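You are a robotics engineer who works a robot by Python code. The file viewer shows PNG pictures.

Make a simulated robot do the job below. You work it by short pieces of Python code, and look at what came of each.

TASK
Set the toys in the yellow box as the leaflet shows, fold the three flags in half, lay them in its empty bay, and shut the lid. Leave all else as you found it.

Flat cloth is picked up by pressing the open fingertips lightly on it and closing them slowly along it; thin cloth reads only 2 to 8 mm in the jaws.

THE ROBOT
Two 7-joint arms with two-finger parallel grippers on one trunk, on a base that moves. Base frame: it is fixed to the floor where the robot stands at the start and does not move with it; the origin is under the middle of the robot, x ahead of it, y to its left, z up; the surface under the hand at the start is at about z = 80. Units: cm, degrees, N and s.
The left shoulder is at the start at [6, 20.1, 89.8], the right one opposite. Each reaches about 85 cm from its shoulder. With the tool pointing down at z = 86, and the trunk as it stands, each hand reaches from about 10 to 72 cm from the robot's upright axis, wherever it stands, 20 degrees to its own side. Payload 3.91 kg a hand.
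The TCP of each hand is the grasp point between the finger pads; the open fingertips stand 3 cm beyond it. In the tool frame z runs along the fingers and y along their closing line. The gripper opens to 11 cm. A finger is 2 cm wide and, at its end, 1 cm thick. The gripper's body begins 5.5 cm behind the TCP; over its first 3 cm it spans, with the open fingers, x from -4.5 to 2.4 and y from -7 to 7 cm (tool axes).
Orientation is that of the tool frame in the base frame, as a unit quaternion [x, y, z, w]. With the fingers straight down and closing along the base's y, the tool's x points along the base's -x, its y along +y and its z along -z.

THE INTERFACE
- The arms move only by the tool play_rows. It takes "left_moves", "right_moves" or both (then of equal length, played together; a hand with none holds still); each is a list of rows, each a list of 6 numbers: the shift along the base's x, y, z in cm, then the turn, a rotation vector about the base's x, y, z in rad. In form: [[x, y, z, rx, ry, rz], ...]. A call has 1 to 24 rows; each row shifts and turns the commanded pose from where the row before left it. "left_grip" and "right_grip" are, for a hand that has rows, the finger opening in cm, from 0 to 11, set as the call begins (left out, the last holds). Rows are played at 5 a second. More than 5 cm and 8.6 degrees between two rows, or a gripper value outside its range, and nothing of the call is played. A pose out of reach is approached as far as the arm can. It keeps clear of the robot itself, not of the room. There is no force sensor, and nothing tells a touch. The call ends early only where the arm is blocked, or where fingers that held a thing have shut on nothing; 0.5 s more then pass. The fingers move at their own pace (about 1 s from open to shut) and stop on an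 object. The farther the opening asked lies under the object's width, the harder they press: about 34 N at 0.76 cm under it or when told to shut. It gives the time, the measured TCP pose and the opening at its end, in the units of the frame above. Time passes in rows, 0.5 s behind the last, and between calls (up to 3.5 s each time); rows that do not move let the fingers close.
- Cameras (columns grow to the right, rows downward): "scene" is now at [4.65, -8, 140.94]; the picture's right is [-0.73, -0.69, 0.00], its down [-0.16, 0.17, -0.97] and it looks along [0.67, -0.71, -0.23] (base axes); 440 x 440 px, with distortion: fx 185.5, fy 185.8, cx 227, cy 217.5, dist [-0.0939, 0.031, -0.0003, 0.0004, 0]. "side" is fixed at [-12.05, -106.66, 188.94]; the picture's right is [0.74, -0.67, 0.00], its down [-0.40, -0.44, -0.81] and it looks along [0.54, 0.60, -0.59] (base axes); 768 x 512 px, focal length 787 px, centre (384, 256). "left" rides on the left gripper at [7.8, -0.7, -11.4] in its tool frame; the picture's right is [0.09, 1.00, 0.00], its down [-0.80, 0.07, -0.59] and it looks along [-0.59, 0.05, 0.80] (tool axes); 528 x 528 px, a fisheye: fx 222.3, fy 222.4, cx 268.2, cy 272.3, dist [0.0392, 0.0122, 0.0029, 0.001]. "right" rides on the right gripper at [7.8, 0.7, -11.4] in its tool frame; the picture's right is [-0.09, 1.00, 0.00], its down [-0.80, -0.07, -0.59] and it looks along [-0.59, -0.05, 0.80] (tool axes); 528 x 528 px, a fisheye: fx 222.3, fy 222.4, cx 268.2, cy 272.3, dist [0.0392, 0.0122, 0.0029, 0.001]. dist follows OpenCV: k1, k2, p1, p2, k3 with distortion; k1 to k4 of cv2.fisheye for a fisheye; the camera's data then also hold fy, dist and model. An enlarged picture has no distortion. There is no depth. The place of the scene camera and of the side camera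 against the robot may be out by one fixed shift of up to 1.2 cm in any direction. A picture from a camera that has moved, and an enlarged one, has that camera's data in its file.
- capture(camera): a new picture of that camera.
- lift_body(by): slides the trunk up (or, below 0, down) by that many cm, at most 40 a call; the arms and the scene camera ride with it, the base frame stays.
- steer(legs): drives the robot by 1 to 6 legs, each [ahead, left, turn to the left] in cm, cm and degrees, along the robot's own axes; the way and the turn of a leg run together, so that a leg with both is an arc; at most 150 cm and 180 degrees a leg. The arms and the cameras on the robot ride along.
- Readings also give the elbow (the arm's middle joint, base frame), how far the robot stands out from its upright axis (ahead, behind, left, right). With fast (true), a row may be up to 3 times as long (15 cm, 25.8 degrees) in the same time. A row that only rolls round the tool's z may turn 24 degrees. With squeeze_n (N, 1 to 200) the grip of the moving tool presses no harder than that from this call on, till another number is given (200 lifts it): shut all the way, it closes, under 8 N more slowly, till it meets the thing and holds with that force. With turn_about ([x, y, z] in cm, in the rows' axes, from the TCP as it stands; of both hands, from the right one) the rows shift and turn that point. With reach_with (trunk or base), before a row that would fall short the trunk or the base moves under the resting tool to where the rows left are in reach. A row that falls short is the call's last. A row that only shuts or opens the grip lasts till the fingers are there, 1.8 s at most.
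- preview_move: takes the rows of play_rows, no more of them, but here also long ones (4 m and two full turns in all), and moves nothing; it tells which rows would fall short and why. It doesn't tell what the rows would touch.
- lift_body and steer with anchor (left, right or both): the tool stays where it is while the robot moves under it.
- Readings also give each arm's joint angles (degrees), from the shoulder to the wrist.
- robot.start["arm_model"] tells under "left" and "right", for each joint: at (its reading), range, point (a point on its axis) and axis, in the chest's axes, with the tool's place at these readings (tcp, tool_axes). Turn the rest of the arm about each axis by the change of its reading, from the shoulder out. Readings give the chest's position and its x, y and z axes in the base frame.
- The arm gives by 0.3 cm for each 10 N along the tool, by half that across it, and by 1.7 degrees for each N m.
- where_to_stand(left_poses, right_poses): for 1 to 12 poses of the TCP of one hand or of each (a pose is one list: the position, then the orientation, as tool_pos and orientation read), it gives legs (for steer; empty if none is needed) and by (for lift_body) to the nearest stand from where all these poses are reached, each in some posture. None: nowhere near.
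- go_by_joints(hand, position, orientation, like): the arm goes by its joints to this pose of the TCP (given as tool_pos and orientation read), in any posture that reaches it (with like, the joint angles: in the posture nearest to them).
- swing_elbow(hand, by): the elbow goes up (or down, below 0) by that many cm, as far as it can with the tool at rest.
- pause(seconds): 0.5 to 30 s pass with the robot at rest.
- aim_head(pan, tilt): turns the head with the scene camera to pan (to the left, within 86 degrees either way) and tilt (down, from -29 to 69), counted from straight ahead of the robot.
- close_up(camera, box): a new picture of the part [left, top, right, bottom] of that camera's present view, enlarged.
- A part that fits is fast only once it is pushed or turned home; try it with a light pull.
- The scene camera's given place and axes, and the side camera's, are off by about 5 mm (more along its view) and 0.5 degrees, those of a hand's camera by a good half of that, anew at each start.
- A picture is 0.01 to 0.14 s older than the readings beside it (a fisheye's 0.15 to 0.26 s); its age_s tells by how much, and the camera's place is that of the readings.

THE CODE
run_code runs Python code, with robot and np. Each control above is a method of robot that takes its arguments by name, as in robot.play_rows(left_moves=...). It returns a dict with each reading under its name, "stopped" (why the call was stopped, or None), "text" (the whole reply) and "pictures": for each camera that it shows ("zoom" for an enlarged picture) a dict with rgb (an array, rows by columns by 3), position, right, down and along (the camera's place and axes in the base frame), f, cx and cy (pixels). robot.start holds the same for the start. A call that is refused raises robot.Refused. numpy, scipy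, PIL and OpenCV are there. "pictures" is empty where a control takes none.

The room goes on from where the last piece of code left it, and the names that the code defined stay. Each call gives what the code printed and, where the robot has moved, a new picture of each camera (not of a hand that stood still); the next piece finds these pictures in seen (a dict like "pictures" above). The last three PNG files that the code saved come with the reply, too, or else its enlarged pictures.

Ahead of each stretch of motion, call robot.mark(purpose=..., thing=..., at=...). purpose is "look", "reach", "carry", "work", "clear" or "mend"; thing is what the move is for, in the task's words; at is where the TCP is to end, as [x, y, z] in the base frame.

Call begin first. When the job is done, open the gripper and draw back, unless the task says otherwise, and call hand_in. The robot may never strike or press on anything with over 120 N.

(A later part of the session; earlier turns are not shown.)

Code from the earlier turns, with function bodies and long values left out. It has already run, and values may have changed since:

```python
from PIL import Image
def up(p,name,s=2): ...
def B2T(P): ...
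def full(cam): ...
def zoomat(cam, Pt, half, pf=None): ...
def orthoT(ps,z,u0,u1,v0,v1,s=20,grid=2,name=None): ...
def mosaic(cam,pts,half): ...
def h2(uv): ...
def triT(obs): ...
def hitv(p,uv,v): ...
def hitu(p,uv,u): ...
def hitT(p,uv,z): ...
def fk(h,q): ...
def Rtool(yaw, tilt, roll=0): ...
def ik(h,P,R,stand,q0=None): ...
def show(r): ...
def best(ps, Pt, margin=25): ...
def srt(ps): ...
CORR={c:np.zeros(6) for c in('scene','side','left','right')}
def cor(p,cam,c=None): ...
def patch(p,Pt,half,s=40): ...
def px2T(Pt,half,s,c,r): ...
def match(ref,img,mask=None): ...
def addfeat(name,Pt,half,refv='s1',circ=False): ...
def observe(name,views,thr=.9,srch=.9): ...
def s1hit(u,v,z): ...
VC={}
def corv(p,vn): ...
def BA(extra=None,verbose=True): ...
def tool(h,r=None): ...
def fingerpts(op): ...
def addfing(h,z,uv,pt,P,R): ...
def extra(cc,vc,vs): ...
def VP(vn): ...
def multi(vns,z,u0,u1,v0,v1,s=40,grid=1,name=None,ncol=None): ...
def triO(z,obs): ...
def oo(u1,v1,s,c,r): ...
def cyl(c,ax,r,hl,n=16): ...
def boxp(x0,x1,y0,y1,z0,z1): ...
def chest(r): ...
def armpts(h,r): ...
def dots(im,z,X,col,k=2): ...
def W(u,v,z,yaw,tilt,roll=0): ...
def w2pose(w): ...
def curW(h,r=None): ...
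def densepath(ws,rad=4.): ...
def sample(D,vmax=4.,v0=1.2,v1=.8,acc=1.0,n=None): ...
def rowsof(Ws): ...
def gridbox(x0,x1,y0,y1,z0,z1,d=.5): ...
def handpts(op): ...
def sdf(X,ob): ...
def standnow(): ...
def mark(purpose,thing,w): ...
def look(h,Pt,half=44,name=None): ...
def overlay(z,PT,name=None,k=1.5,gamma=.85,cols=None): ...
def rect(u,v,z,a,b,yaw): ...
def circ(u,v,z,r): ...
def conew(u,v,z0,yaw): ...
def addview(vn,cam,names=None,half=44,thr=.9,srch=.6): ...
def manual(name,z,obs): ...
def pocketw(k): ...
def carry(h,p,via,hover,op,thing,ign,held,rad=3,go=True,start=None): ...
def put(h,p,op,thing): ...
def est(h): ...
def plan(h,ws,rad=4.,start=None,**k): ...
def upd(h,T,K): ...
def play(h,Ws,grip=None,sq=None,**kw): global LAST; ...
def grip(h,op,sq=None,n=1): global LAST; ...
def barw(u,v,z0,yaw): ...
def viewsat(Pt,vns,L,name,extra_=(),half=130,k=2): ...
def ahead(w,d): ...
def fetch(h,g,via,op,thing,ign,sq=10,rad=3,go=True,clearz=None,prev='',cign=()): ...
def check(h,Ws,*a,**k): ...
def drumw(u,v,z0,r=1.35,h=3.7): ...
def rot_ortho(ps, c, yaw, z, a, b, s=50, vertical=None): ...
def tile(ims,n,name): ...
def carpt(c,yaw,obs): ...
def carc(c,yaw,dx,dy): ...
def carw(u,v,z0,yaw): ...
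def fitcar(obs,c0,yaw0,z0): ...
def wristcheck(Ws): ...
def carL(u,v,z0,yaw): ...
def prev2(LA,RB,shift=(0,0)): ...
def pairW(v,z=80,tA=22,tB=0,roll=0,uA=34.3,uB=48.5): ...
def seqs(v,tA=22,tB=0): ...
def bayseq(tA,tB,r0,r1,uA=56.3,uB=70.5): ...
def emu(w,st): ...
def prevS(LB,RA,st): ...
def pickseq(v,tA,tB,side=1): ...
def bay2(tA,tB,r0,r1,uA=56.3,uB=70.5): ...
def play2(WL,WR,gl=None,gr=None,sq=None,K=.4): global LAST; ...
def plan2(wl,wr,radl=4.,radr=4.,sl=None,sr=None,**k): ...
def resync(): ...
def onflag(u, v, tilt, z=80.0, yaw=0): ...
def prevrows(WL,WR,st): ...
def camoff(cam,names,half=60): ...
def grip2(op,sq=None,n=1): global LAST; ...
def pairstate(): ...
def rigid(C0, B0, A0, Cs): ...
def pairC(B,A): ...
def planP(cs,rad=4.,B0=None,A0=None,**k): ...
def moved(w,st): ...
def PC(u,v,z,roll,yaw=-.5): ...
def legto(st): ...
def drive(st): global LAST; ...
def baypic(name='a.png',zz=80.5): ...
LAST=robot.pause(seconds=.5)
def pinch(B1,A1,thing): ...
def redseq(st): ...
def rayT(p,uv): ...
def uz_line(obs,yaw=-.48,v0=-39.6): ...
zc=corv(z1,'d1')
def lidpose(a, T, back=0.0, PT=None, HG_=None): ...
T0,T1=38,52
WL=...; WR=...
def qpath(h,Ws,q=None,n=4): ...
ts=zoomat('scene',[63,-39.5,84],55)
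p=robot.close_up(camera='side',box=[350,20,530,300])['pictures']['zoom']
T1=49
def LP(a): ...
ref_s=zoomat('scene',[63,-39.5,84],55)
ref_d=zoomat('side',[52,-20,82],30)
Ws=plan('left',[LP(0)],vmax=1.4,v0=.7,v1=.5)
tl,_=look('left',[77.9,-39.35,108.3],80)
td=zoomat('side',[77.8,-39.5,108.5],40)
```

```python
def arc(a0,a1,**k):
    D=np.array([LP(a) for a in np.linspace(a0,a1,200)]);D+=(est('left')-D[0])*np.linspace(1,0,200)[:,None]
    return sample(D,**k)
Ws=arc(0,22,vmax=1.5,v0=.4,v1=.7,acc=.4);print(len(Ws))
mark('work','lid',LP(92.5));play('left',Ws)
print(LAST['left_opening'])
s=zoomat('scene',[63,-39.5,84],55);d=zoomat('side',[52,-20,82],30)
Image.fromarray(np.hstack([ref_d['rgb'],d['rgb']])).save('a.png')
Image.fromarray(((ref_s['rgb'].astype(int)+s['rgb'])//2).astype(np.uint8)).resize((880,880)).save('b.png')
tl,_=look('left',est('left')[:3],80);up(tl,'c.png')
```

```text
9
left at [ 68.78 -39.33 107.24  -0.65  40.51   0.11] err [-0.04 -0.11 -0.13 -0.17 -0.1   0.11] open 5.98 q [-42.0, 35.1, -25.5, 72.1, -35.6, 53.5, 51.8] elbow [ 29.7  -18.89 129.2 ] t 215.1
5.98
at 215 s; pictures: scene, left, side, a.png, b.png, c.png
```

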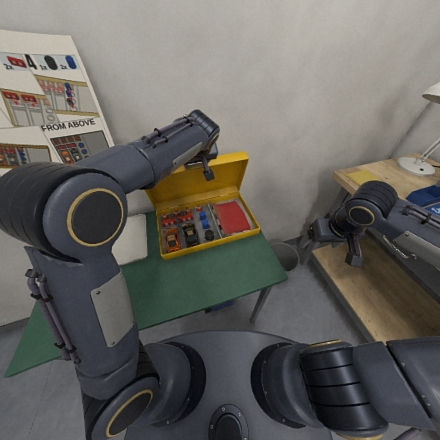

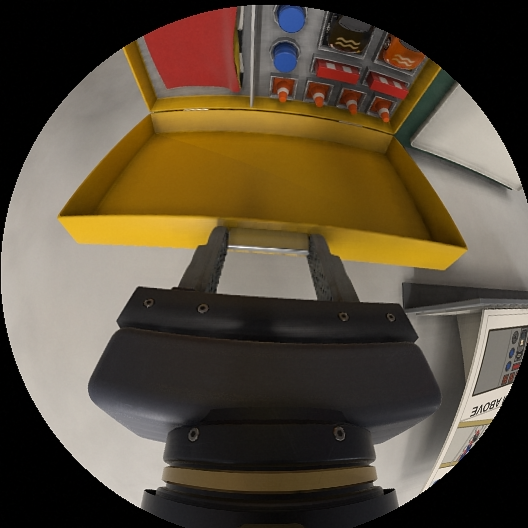

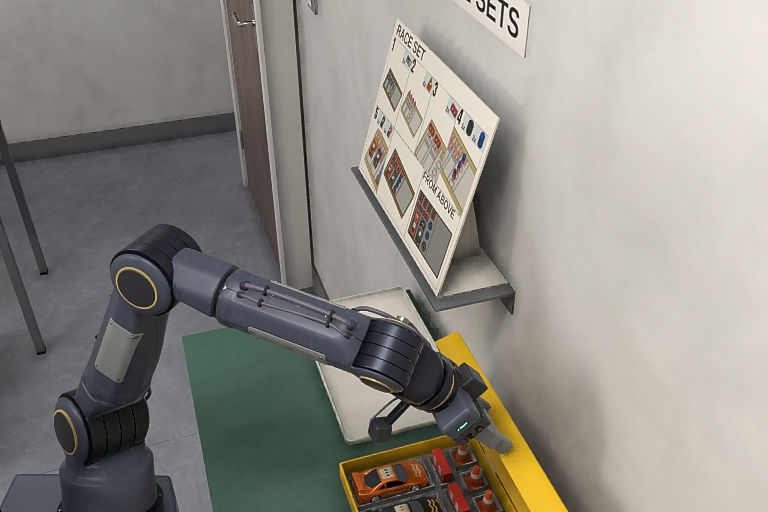

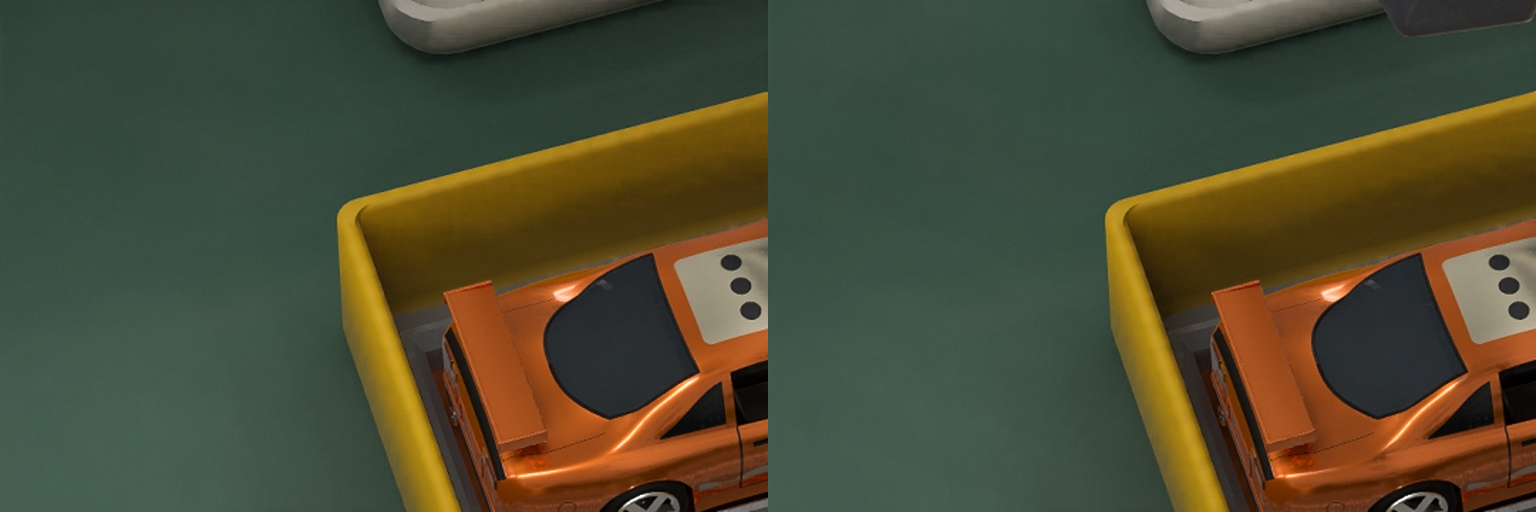

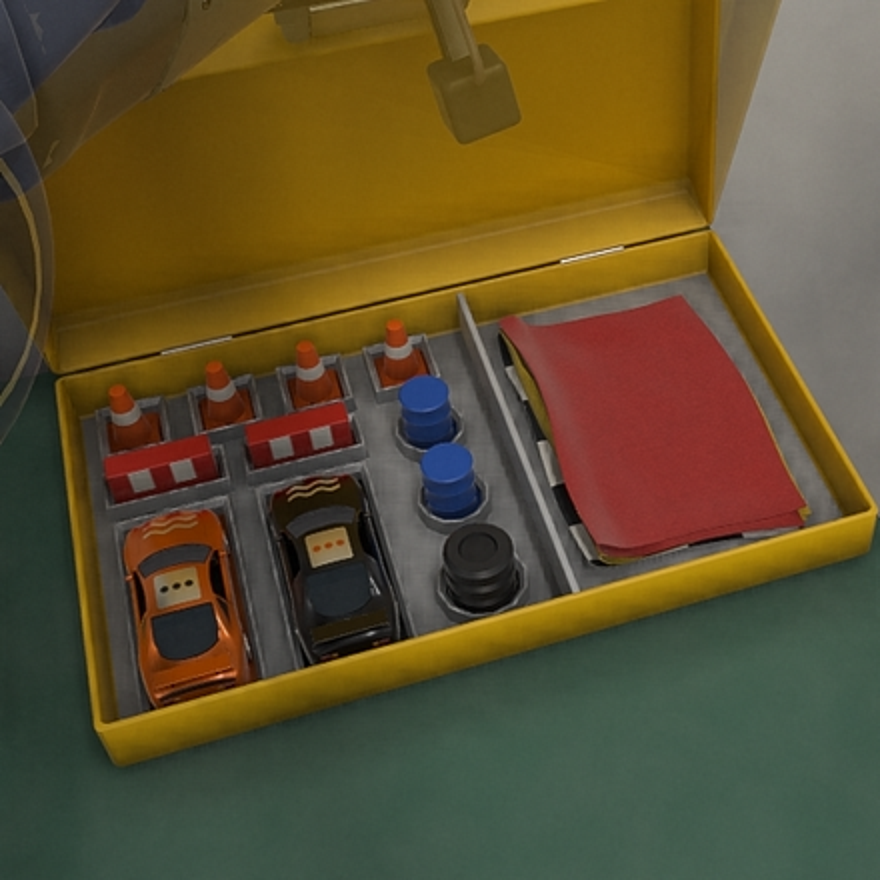

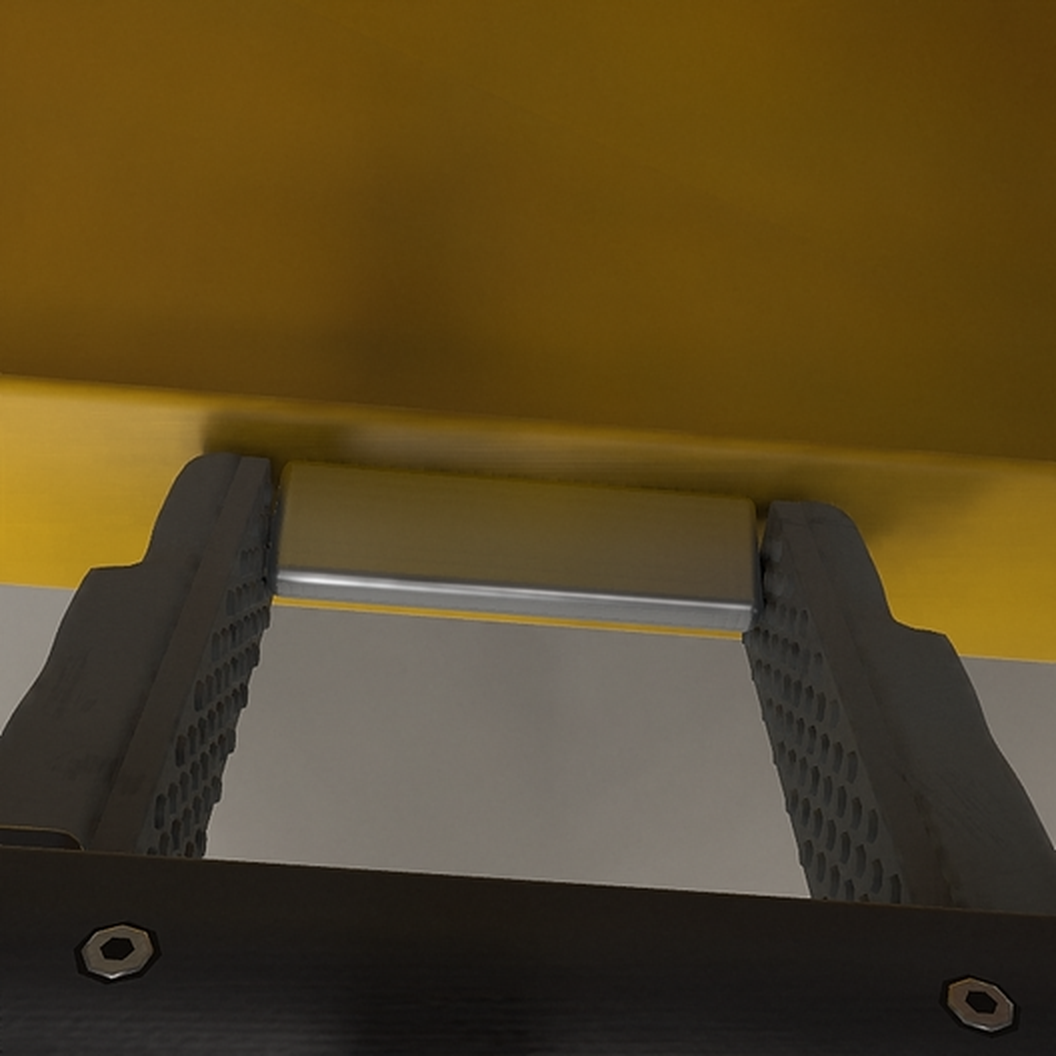

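```python
Ws=arc(22,88,vmax=2.0,v0=.7,v1=.5,acc=.3);print(len(Ws));print(robot.preview_move(left_moves=rowsof(Ws))['text'])
play('left',Ws)
print(LAST['left_opening'])
d=zoomat('side',[52,-20,82],30)
Image.fromarray(np.hstack([ref_d['rgb'],d['rgb']])).save('a.png')
tl,_=look('left',est('left')[:3],90);up(tl,'b.png')
tr,_=look('right',[56,-54,84],70);up(tr,'c.png')
```

```text
19
every row is in reach
left at [ 50.95 -39.06  86.99  -0.76  48.58  -0.29] err [ 0.02  0.02  0.05 -0.28  0.12 -0.29] open 5.98 q [-76.2, 50.4, -45.2, 121.6, -78.1, 23.5, 132.1] elbow [ 17.42 -29.08 127.7 ] t 219.1
5.98
at 219 s; pictures: scene, left, side, a.png, b.png, c.png
```

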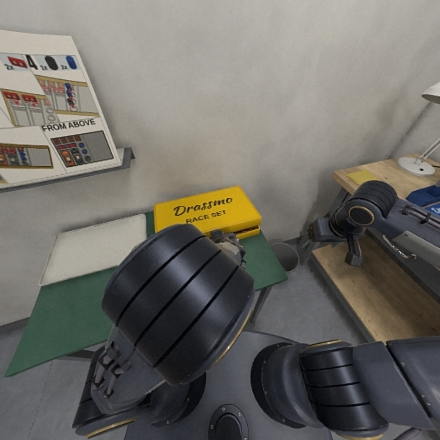

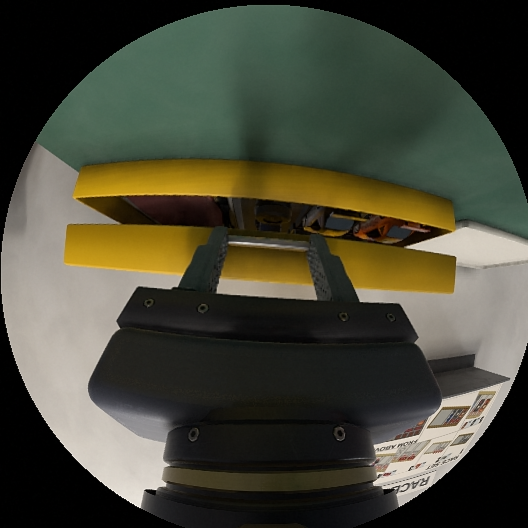

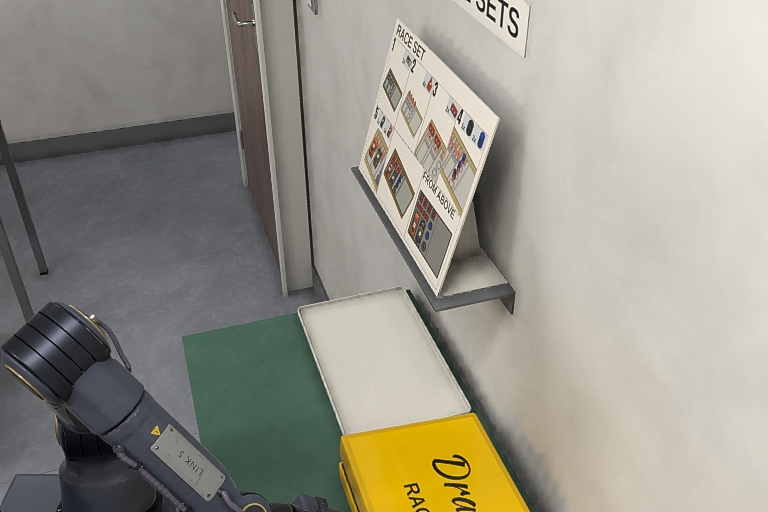

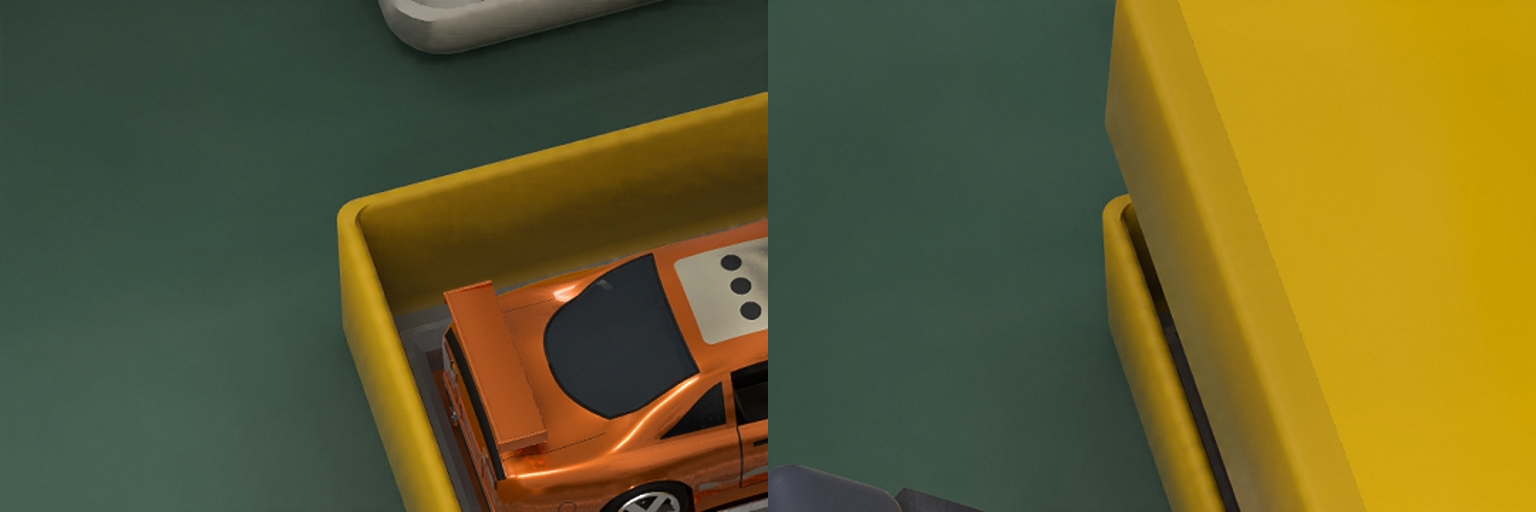

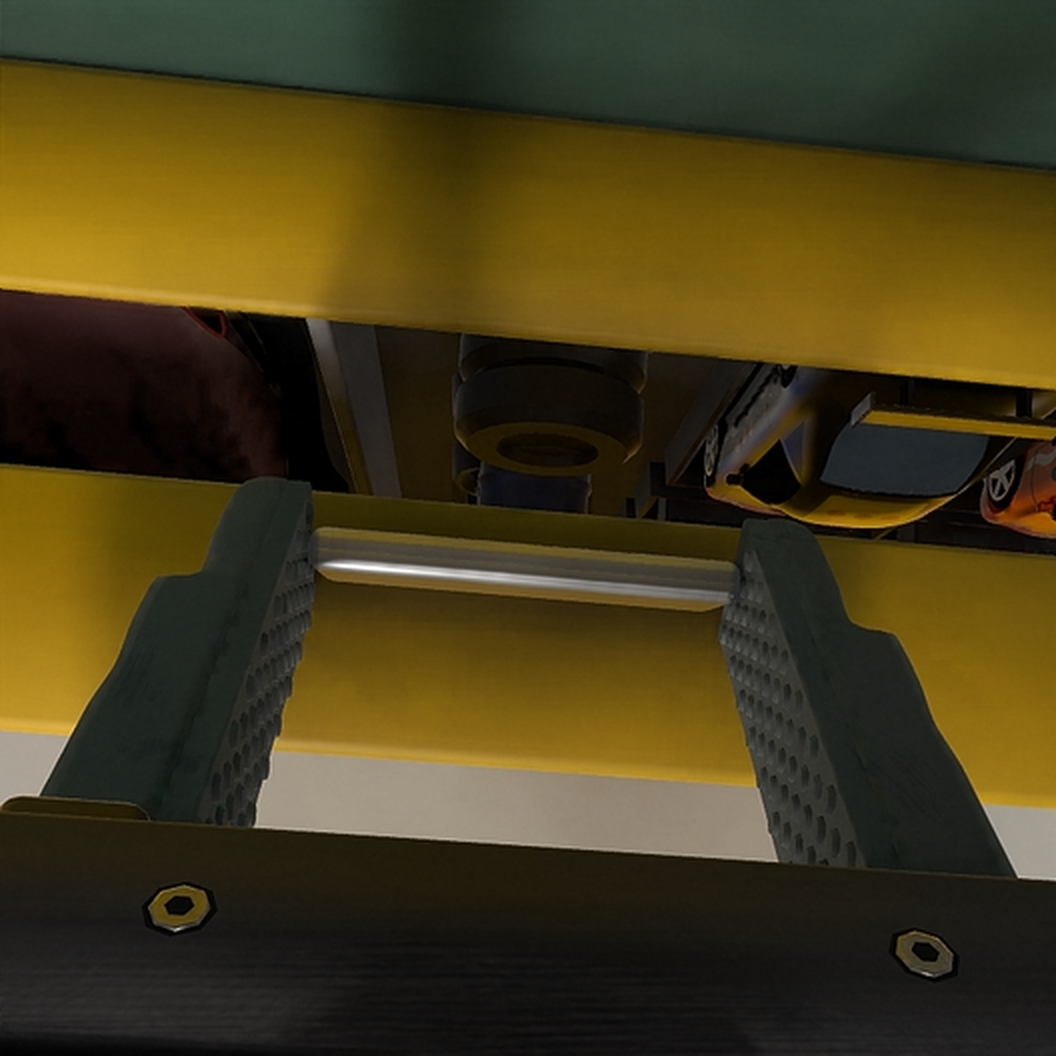

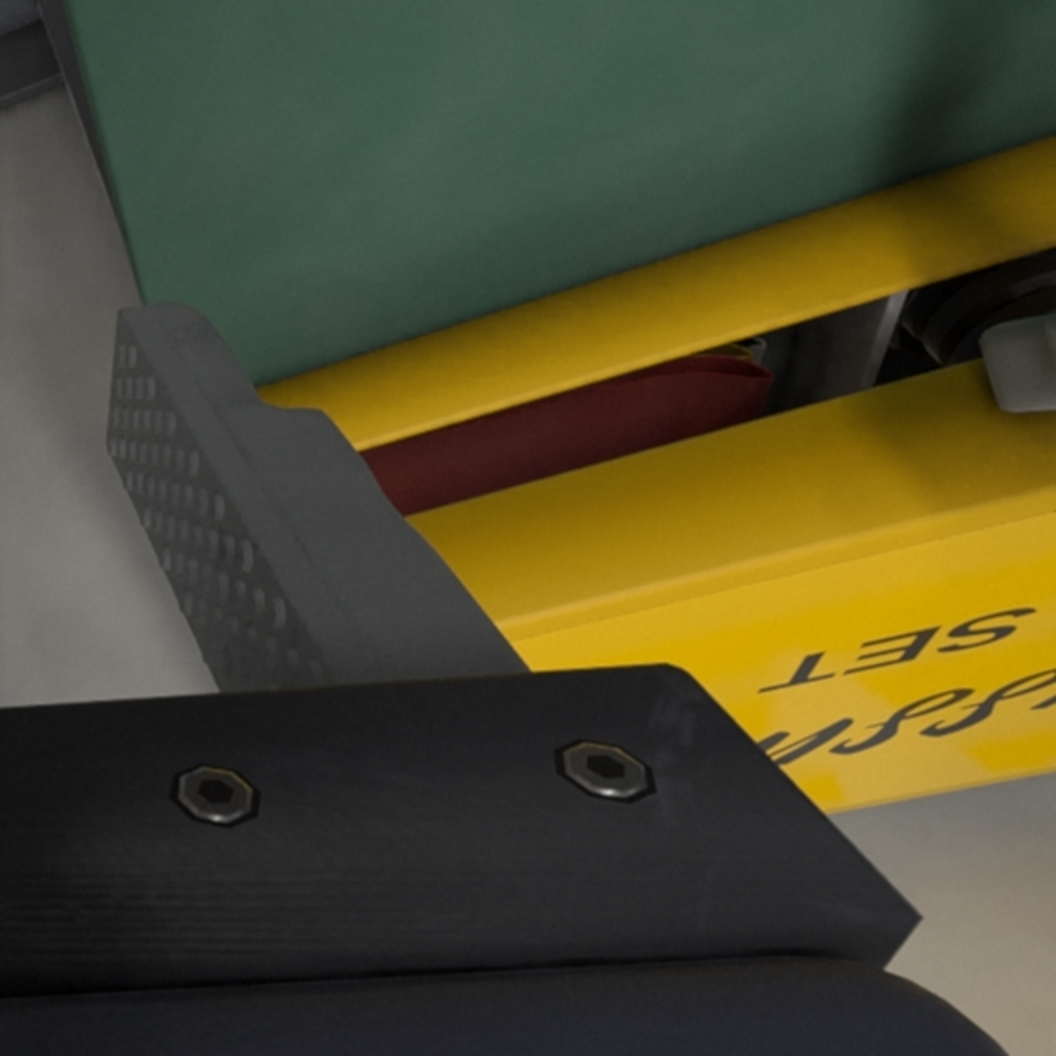

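```python
for px,u in[((520,112),51.3),((520,337),51.5),((520,505),51.7),((520,760),51.8)]:
    print(px,hitu(tl,(px[0]/2,px[1]/2),u))
print(hitT(tl,(520/2,112/2),80.0))
print(LP(88),LP(92.5),LP(93.3))
```

```text
(520, 112) [ 51.3  -39.61  79.8 ]
(520, 337) [ 51.5  -39.35  83.32]
(520, 505) [ 51.7  -39.15  85.9 ]
(520, 760) [ 51.8  -38.87  89.83]
[ 50.99 -39.61  80.  ]
[ 50.93 -39.07  86.93  -0.48  48.46   0.  ] [ 50.73 -39.07  84.99  -0.48  49.     0.  ] [ 50.71 -39.07  84.64  -0.48  49.1    0.  ]
at 219 s; pictures: none, as the robot has not moved
```

```python
Ws=arc(88,93.7,vmax=.6,v0=.5,v1=.3,acc=.2);print(len(Ws),Ws[-1])
play('left',Ws)
print(LAST['left_opening'])
d=zoomat('side',[52,-20,82],30)
Image.fromarray(np.hstack([ref_d['rgb'],d['rgb']])).save('a.png')
tl,_=look('left',est('left')[:3],90);up(tl,'b.png')
tr,_=look('right',[56,-54,84],70);up(tr,'c.png')
```

```text
6 [ 50.71 -39.07  84.46  -0.48  49.14   0.  ]
left at [ 50.75 -39.05  84.98  -0.73  49.96   0.11] err [ 0.04  0.02  0.52 -0.25  0.82  0.11] open 5.98 q [-78.0, 57.0, -47.1, 122.4, -85.0, 20.3, 143.7] elbow [ 16.   -32.09 125.6 ] t 220.5
5.98
at 221 s; pictures: scene, left, side, a.png, b.png, c.png
```

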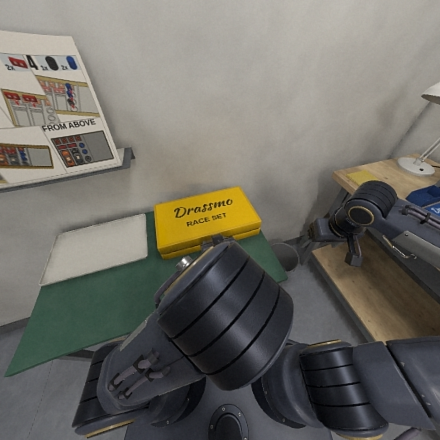

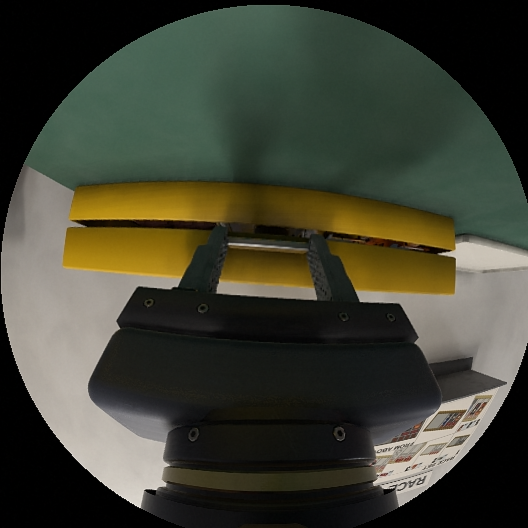

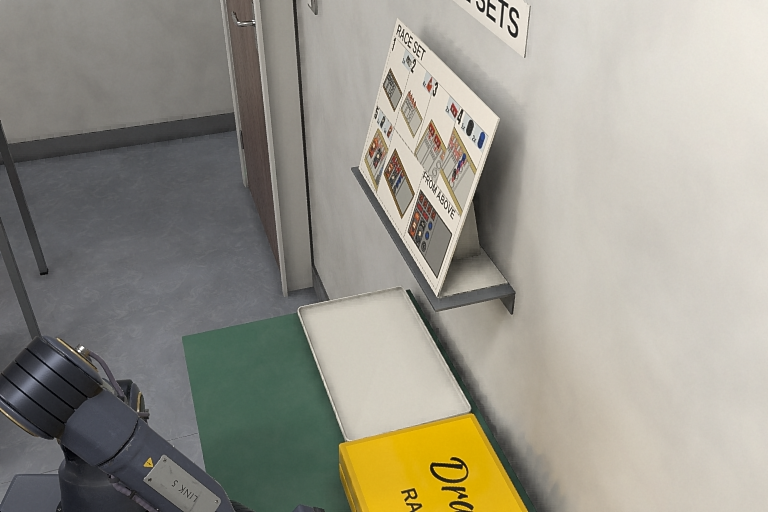

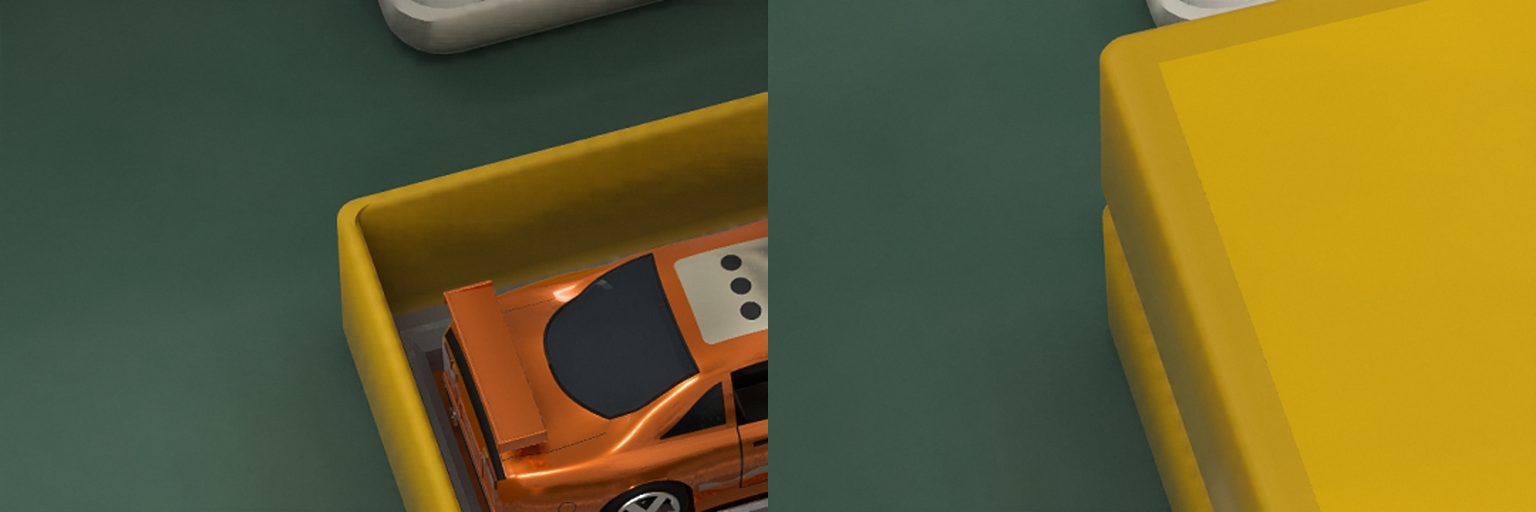

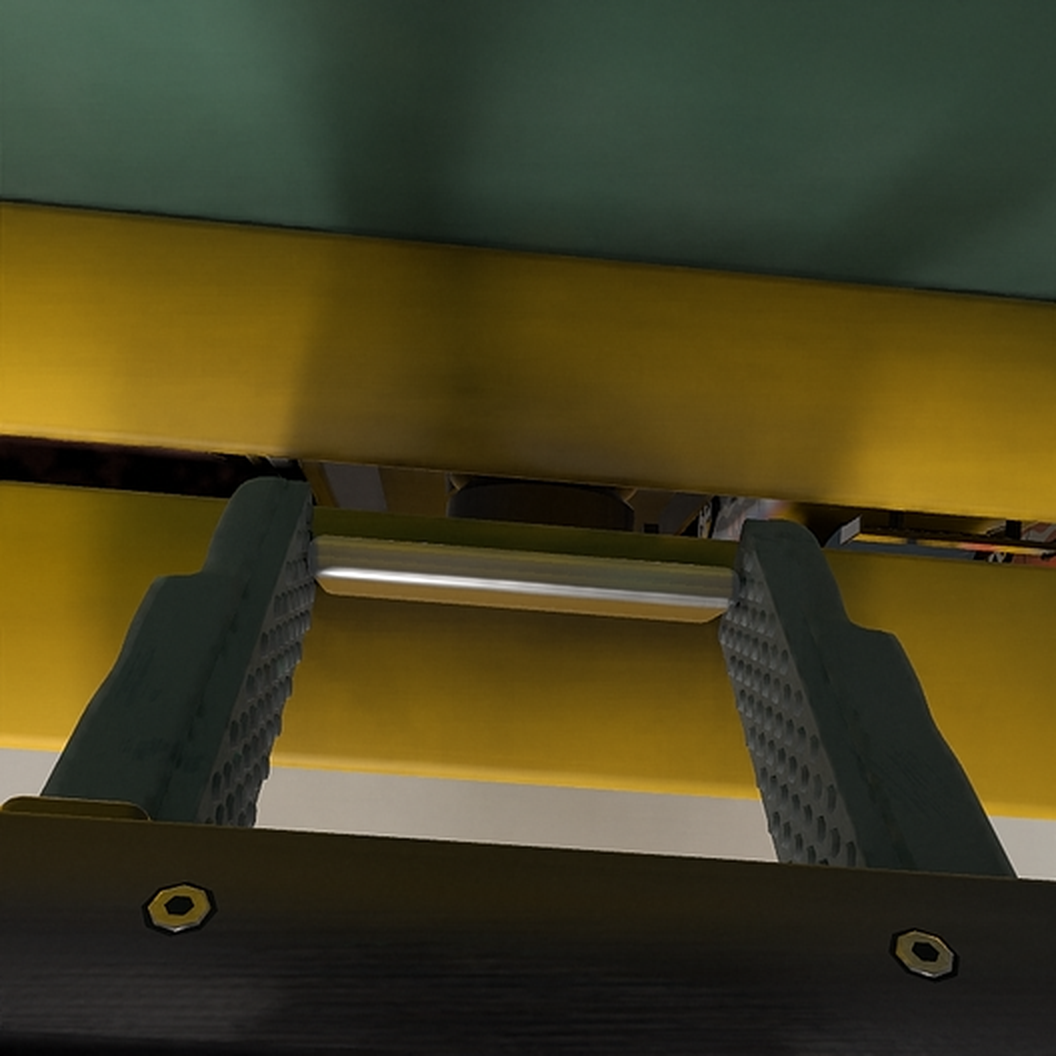

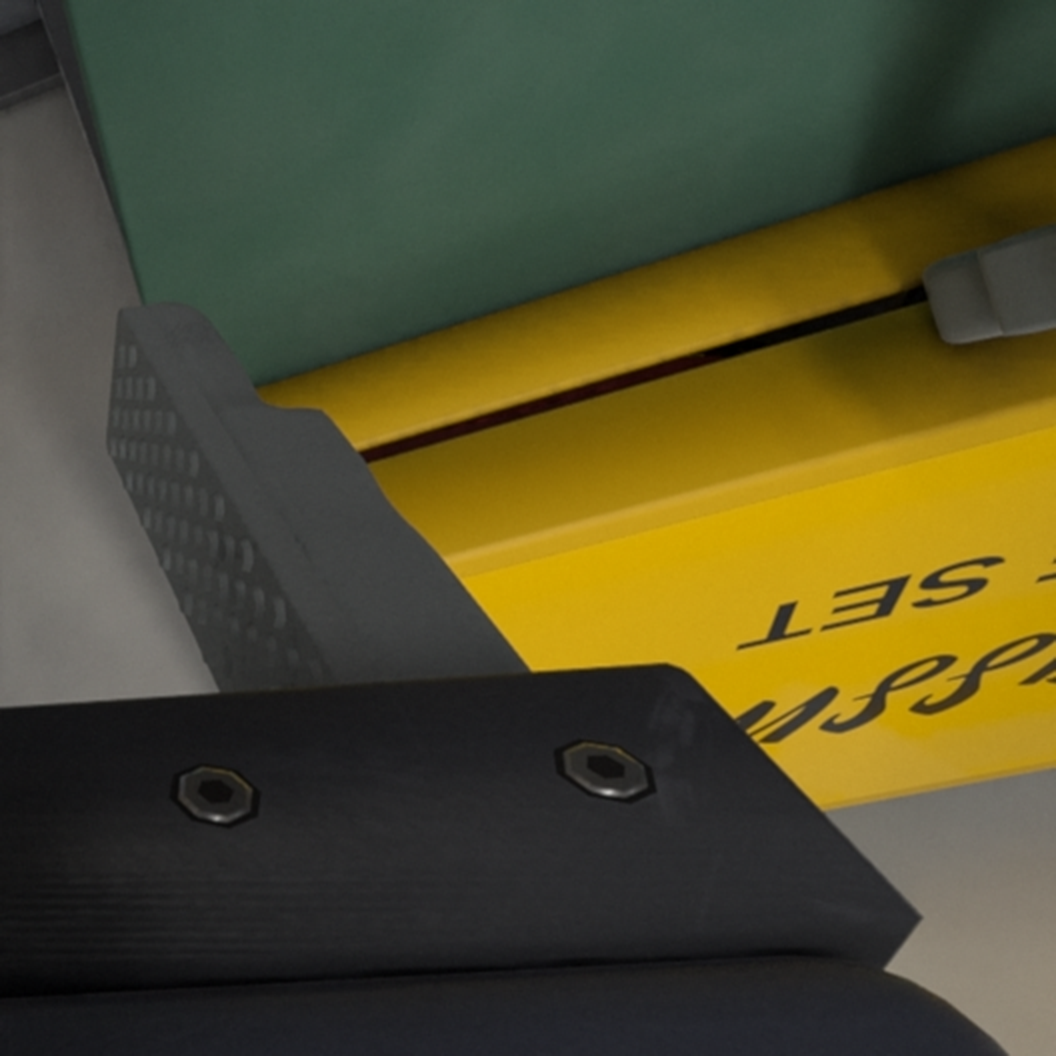

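```python
print(est('left'),curW('left'),LAST['left_opening'])
tl,_=look('left',est('left')[:3],90)
for px,u in[((520,252),51.0),((520,474),51.05),((520,521),51.1),((520,782),51.15)]:
    print(px,hitu(tl,(px[0]/2,px[1]/2),u))
s=zoomat('scene',[63,-19.5,84],30);up(s,'a.png')
d=zoomat('side',[63,-22,86],90);up(d,'b.png')
r,_=look('right',[63,-59.3,84],50);up(r,'c.png')
```

```text
[ 50.75 -39.05  84.98  -0.73  49.96   0.11] [ 50.75 -39.05  84.98  -0.73  49.96   0.11] 5.98
(520, 252) [ 51.   -39.41  80.15]
(520, 474) [ 51.05 -39.18  83.55]
(520, 521) [ 51.1  -39.13  84.25]
(520, 782) [ 51.15 -38.86  88.17]
at 221 s; pictures: a.png, b.png, c.png
```

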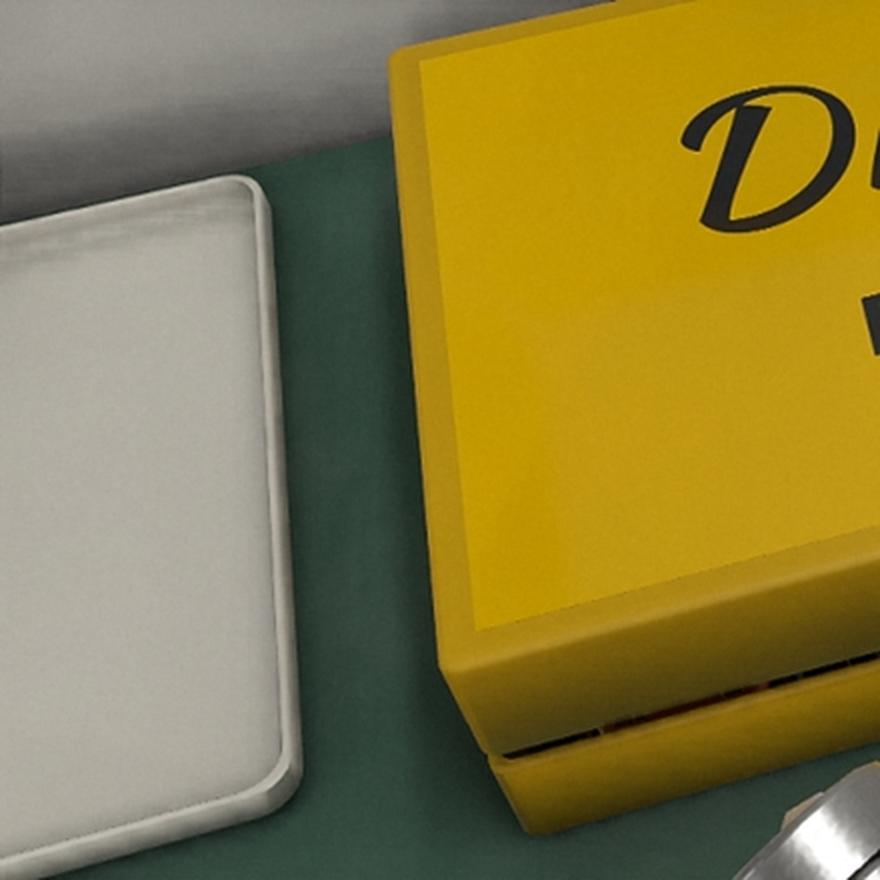

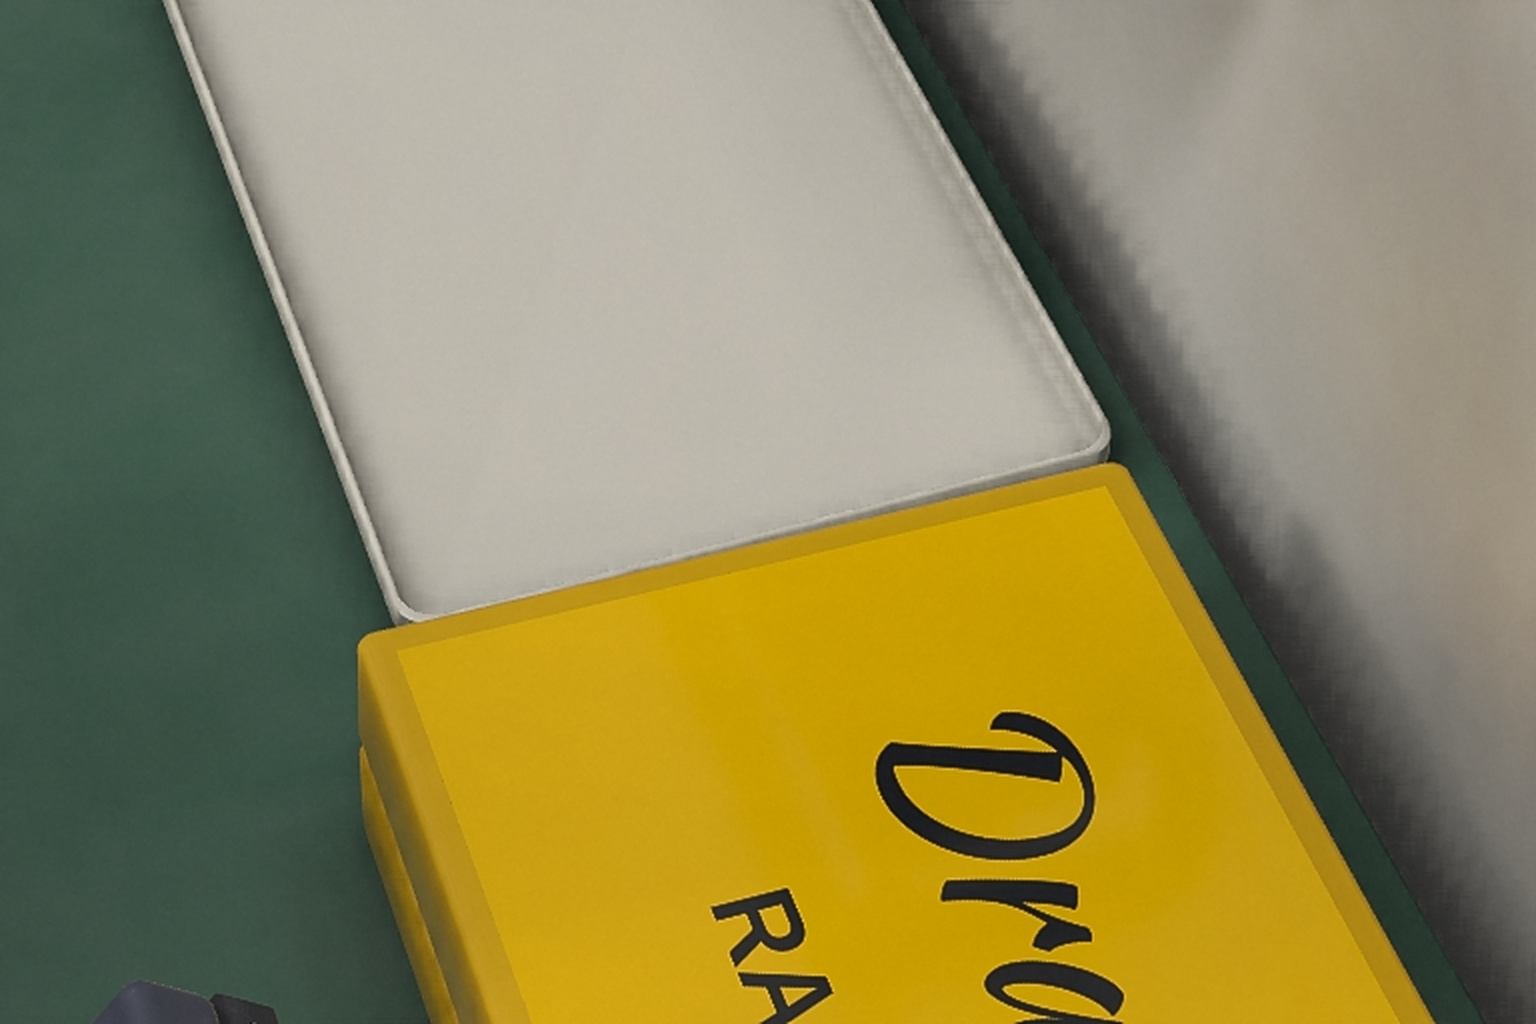

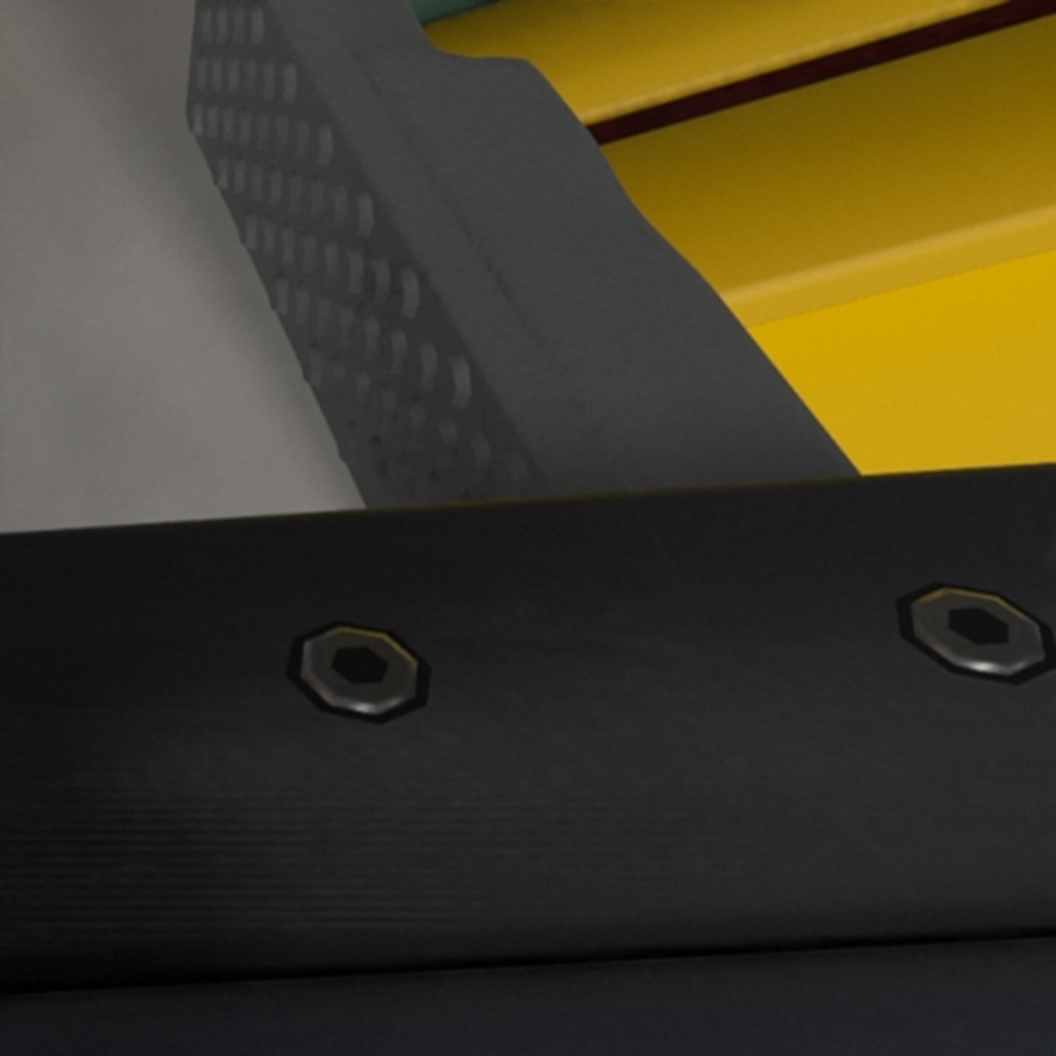

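```python
sc=cor(s,'scene',CORR['scene']+VC['s1']);dc=corv(d,'d1')
F=triT([(sc,(476/2,630/2)),(dc,(398/2,651/2))]);K_=triT([(sc,(420/2,61/2)),(dc,(1105/2,487/2))])
print(F,K_,np.degrees(np.arctan2(F[0][2]-K_[0][2],K_[0][0]-F[0][0])))
# the left edge of the label runs along the box (yaw -0.48): slope from the side camera alone
for v0 in(-20.2,-20.5):
    a=hitv(dc,(398/2,651/2),v0);b=hitv(dc,(1105/2,487/2),v0-22*np.tan(np.radians(.48)));print(a,b,np.degrees(np.arctan2(a[2]-b[2],b[0]-a[0])))
print('tab',hitu(tl,(520/2,580/2),49.3))
```

```text
(array([ 52.65, -20.33,  88.32]), [0.12, 0.12]) (array([ 74.57, -20.64,  87.71]), [0.1, 0.1]) 1.596356344079473
[ 52.74 -20.2   88.31] [ 74.72 -20.38  87.53] 2.0274008750795334
[ 52.67 -20.5   88.67] [ 74.57 -20.68  87.9 ] 2.0253040996495764
tab [ 49.3  -39.13  85.48]
at 221 s; pictures: none, as the robot has not moved
```

```python
mark('work','lid',est('left')+[0,0,-.6,0,0,0])
grip('left',0,34)
w0=curW('left')
LAST=robot.play_rows(left_moves=[[0,0,-.15,0,0,0]]*4)
print(LAST['stopped'],w0,curW('left'),LAST['left_opening'])
tl,_=look('left',est('left')[:3],90);up(tl,'b.png')
d=zoomat('side',[63,-22,86],90);up(d,'a.png')
```

```text
left opening 5.98 None at [ 50.76 -39.05  84.98  -0.56  49.65   0.1 ]
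None [ 50.76 -39.05  84.98  -0.56  49.65   0.1 ] [ 50.75 -39.05  84.46  -0.5   50.03   0.03] 5.98
at 222 s; pictures: scene, left, side, b.png, a.png
```

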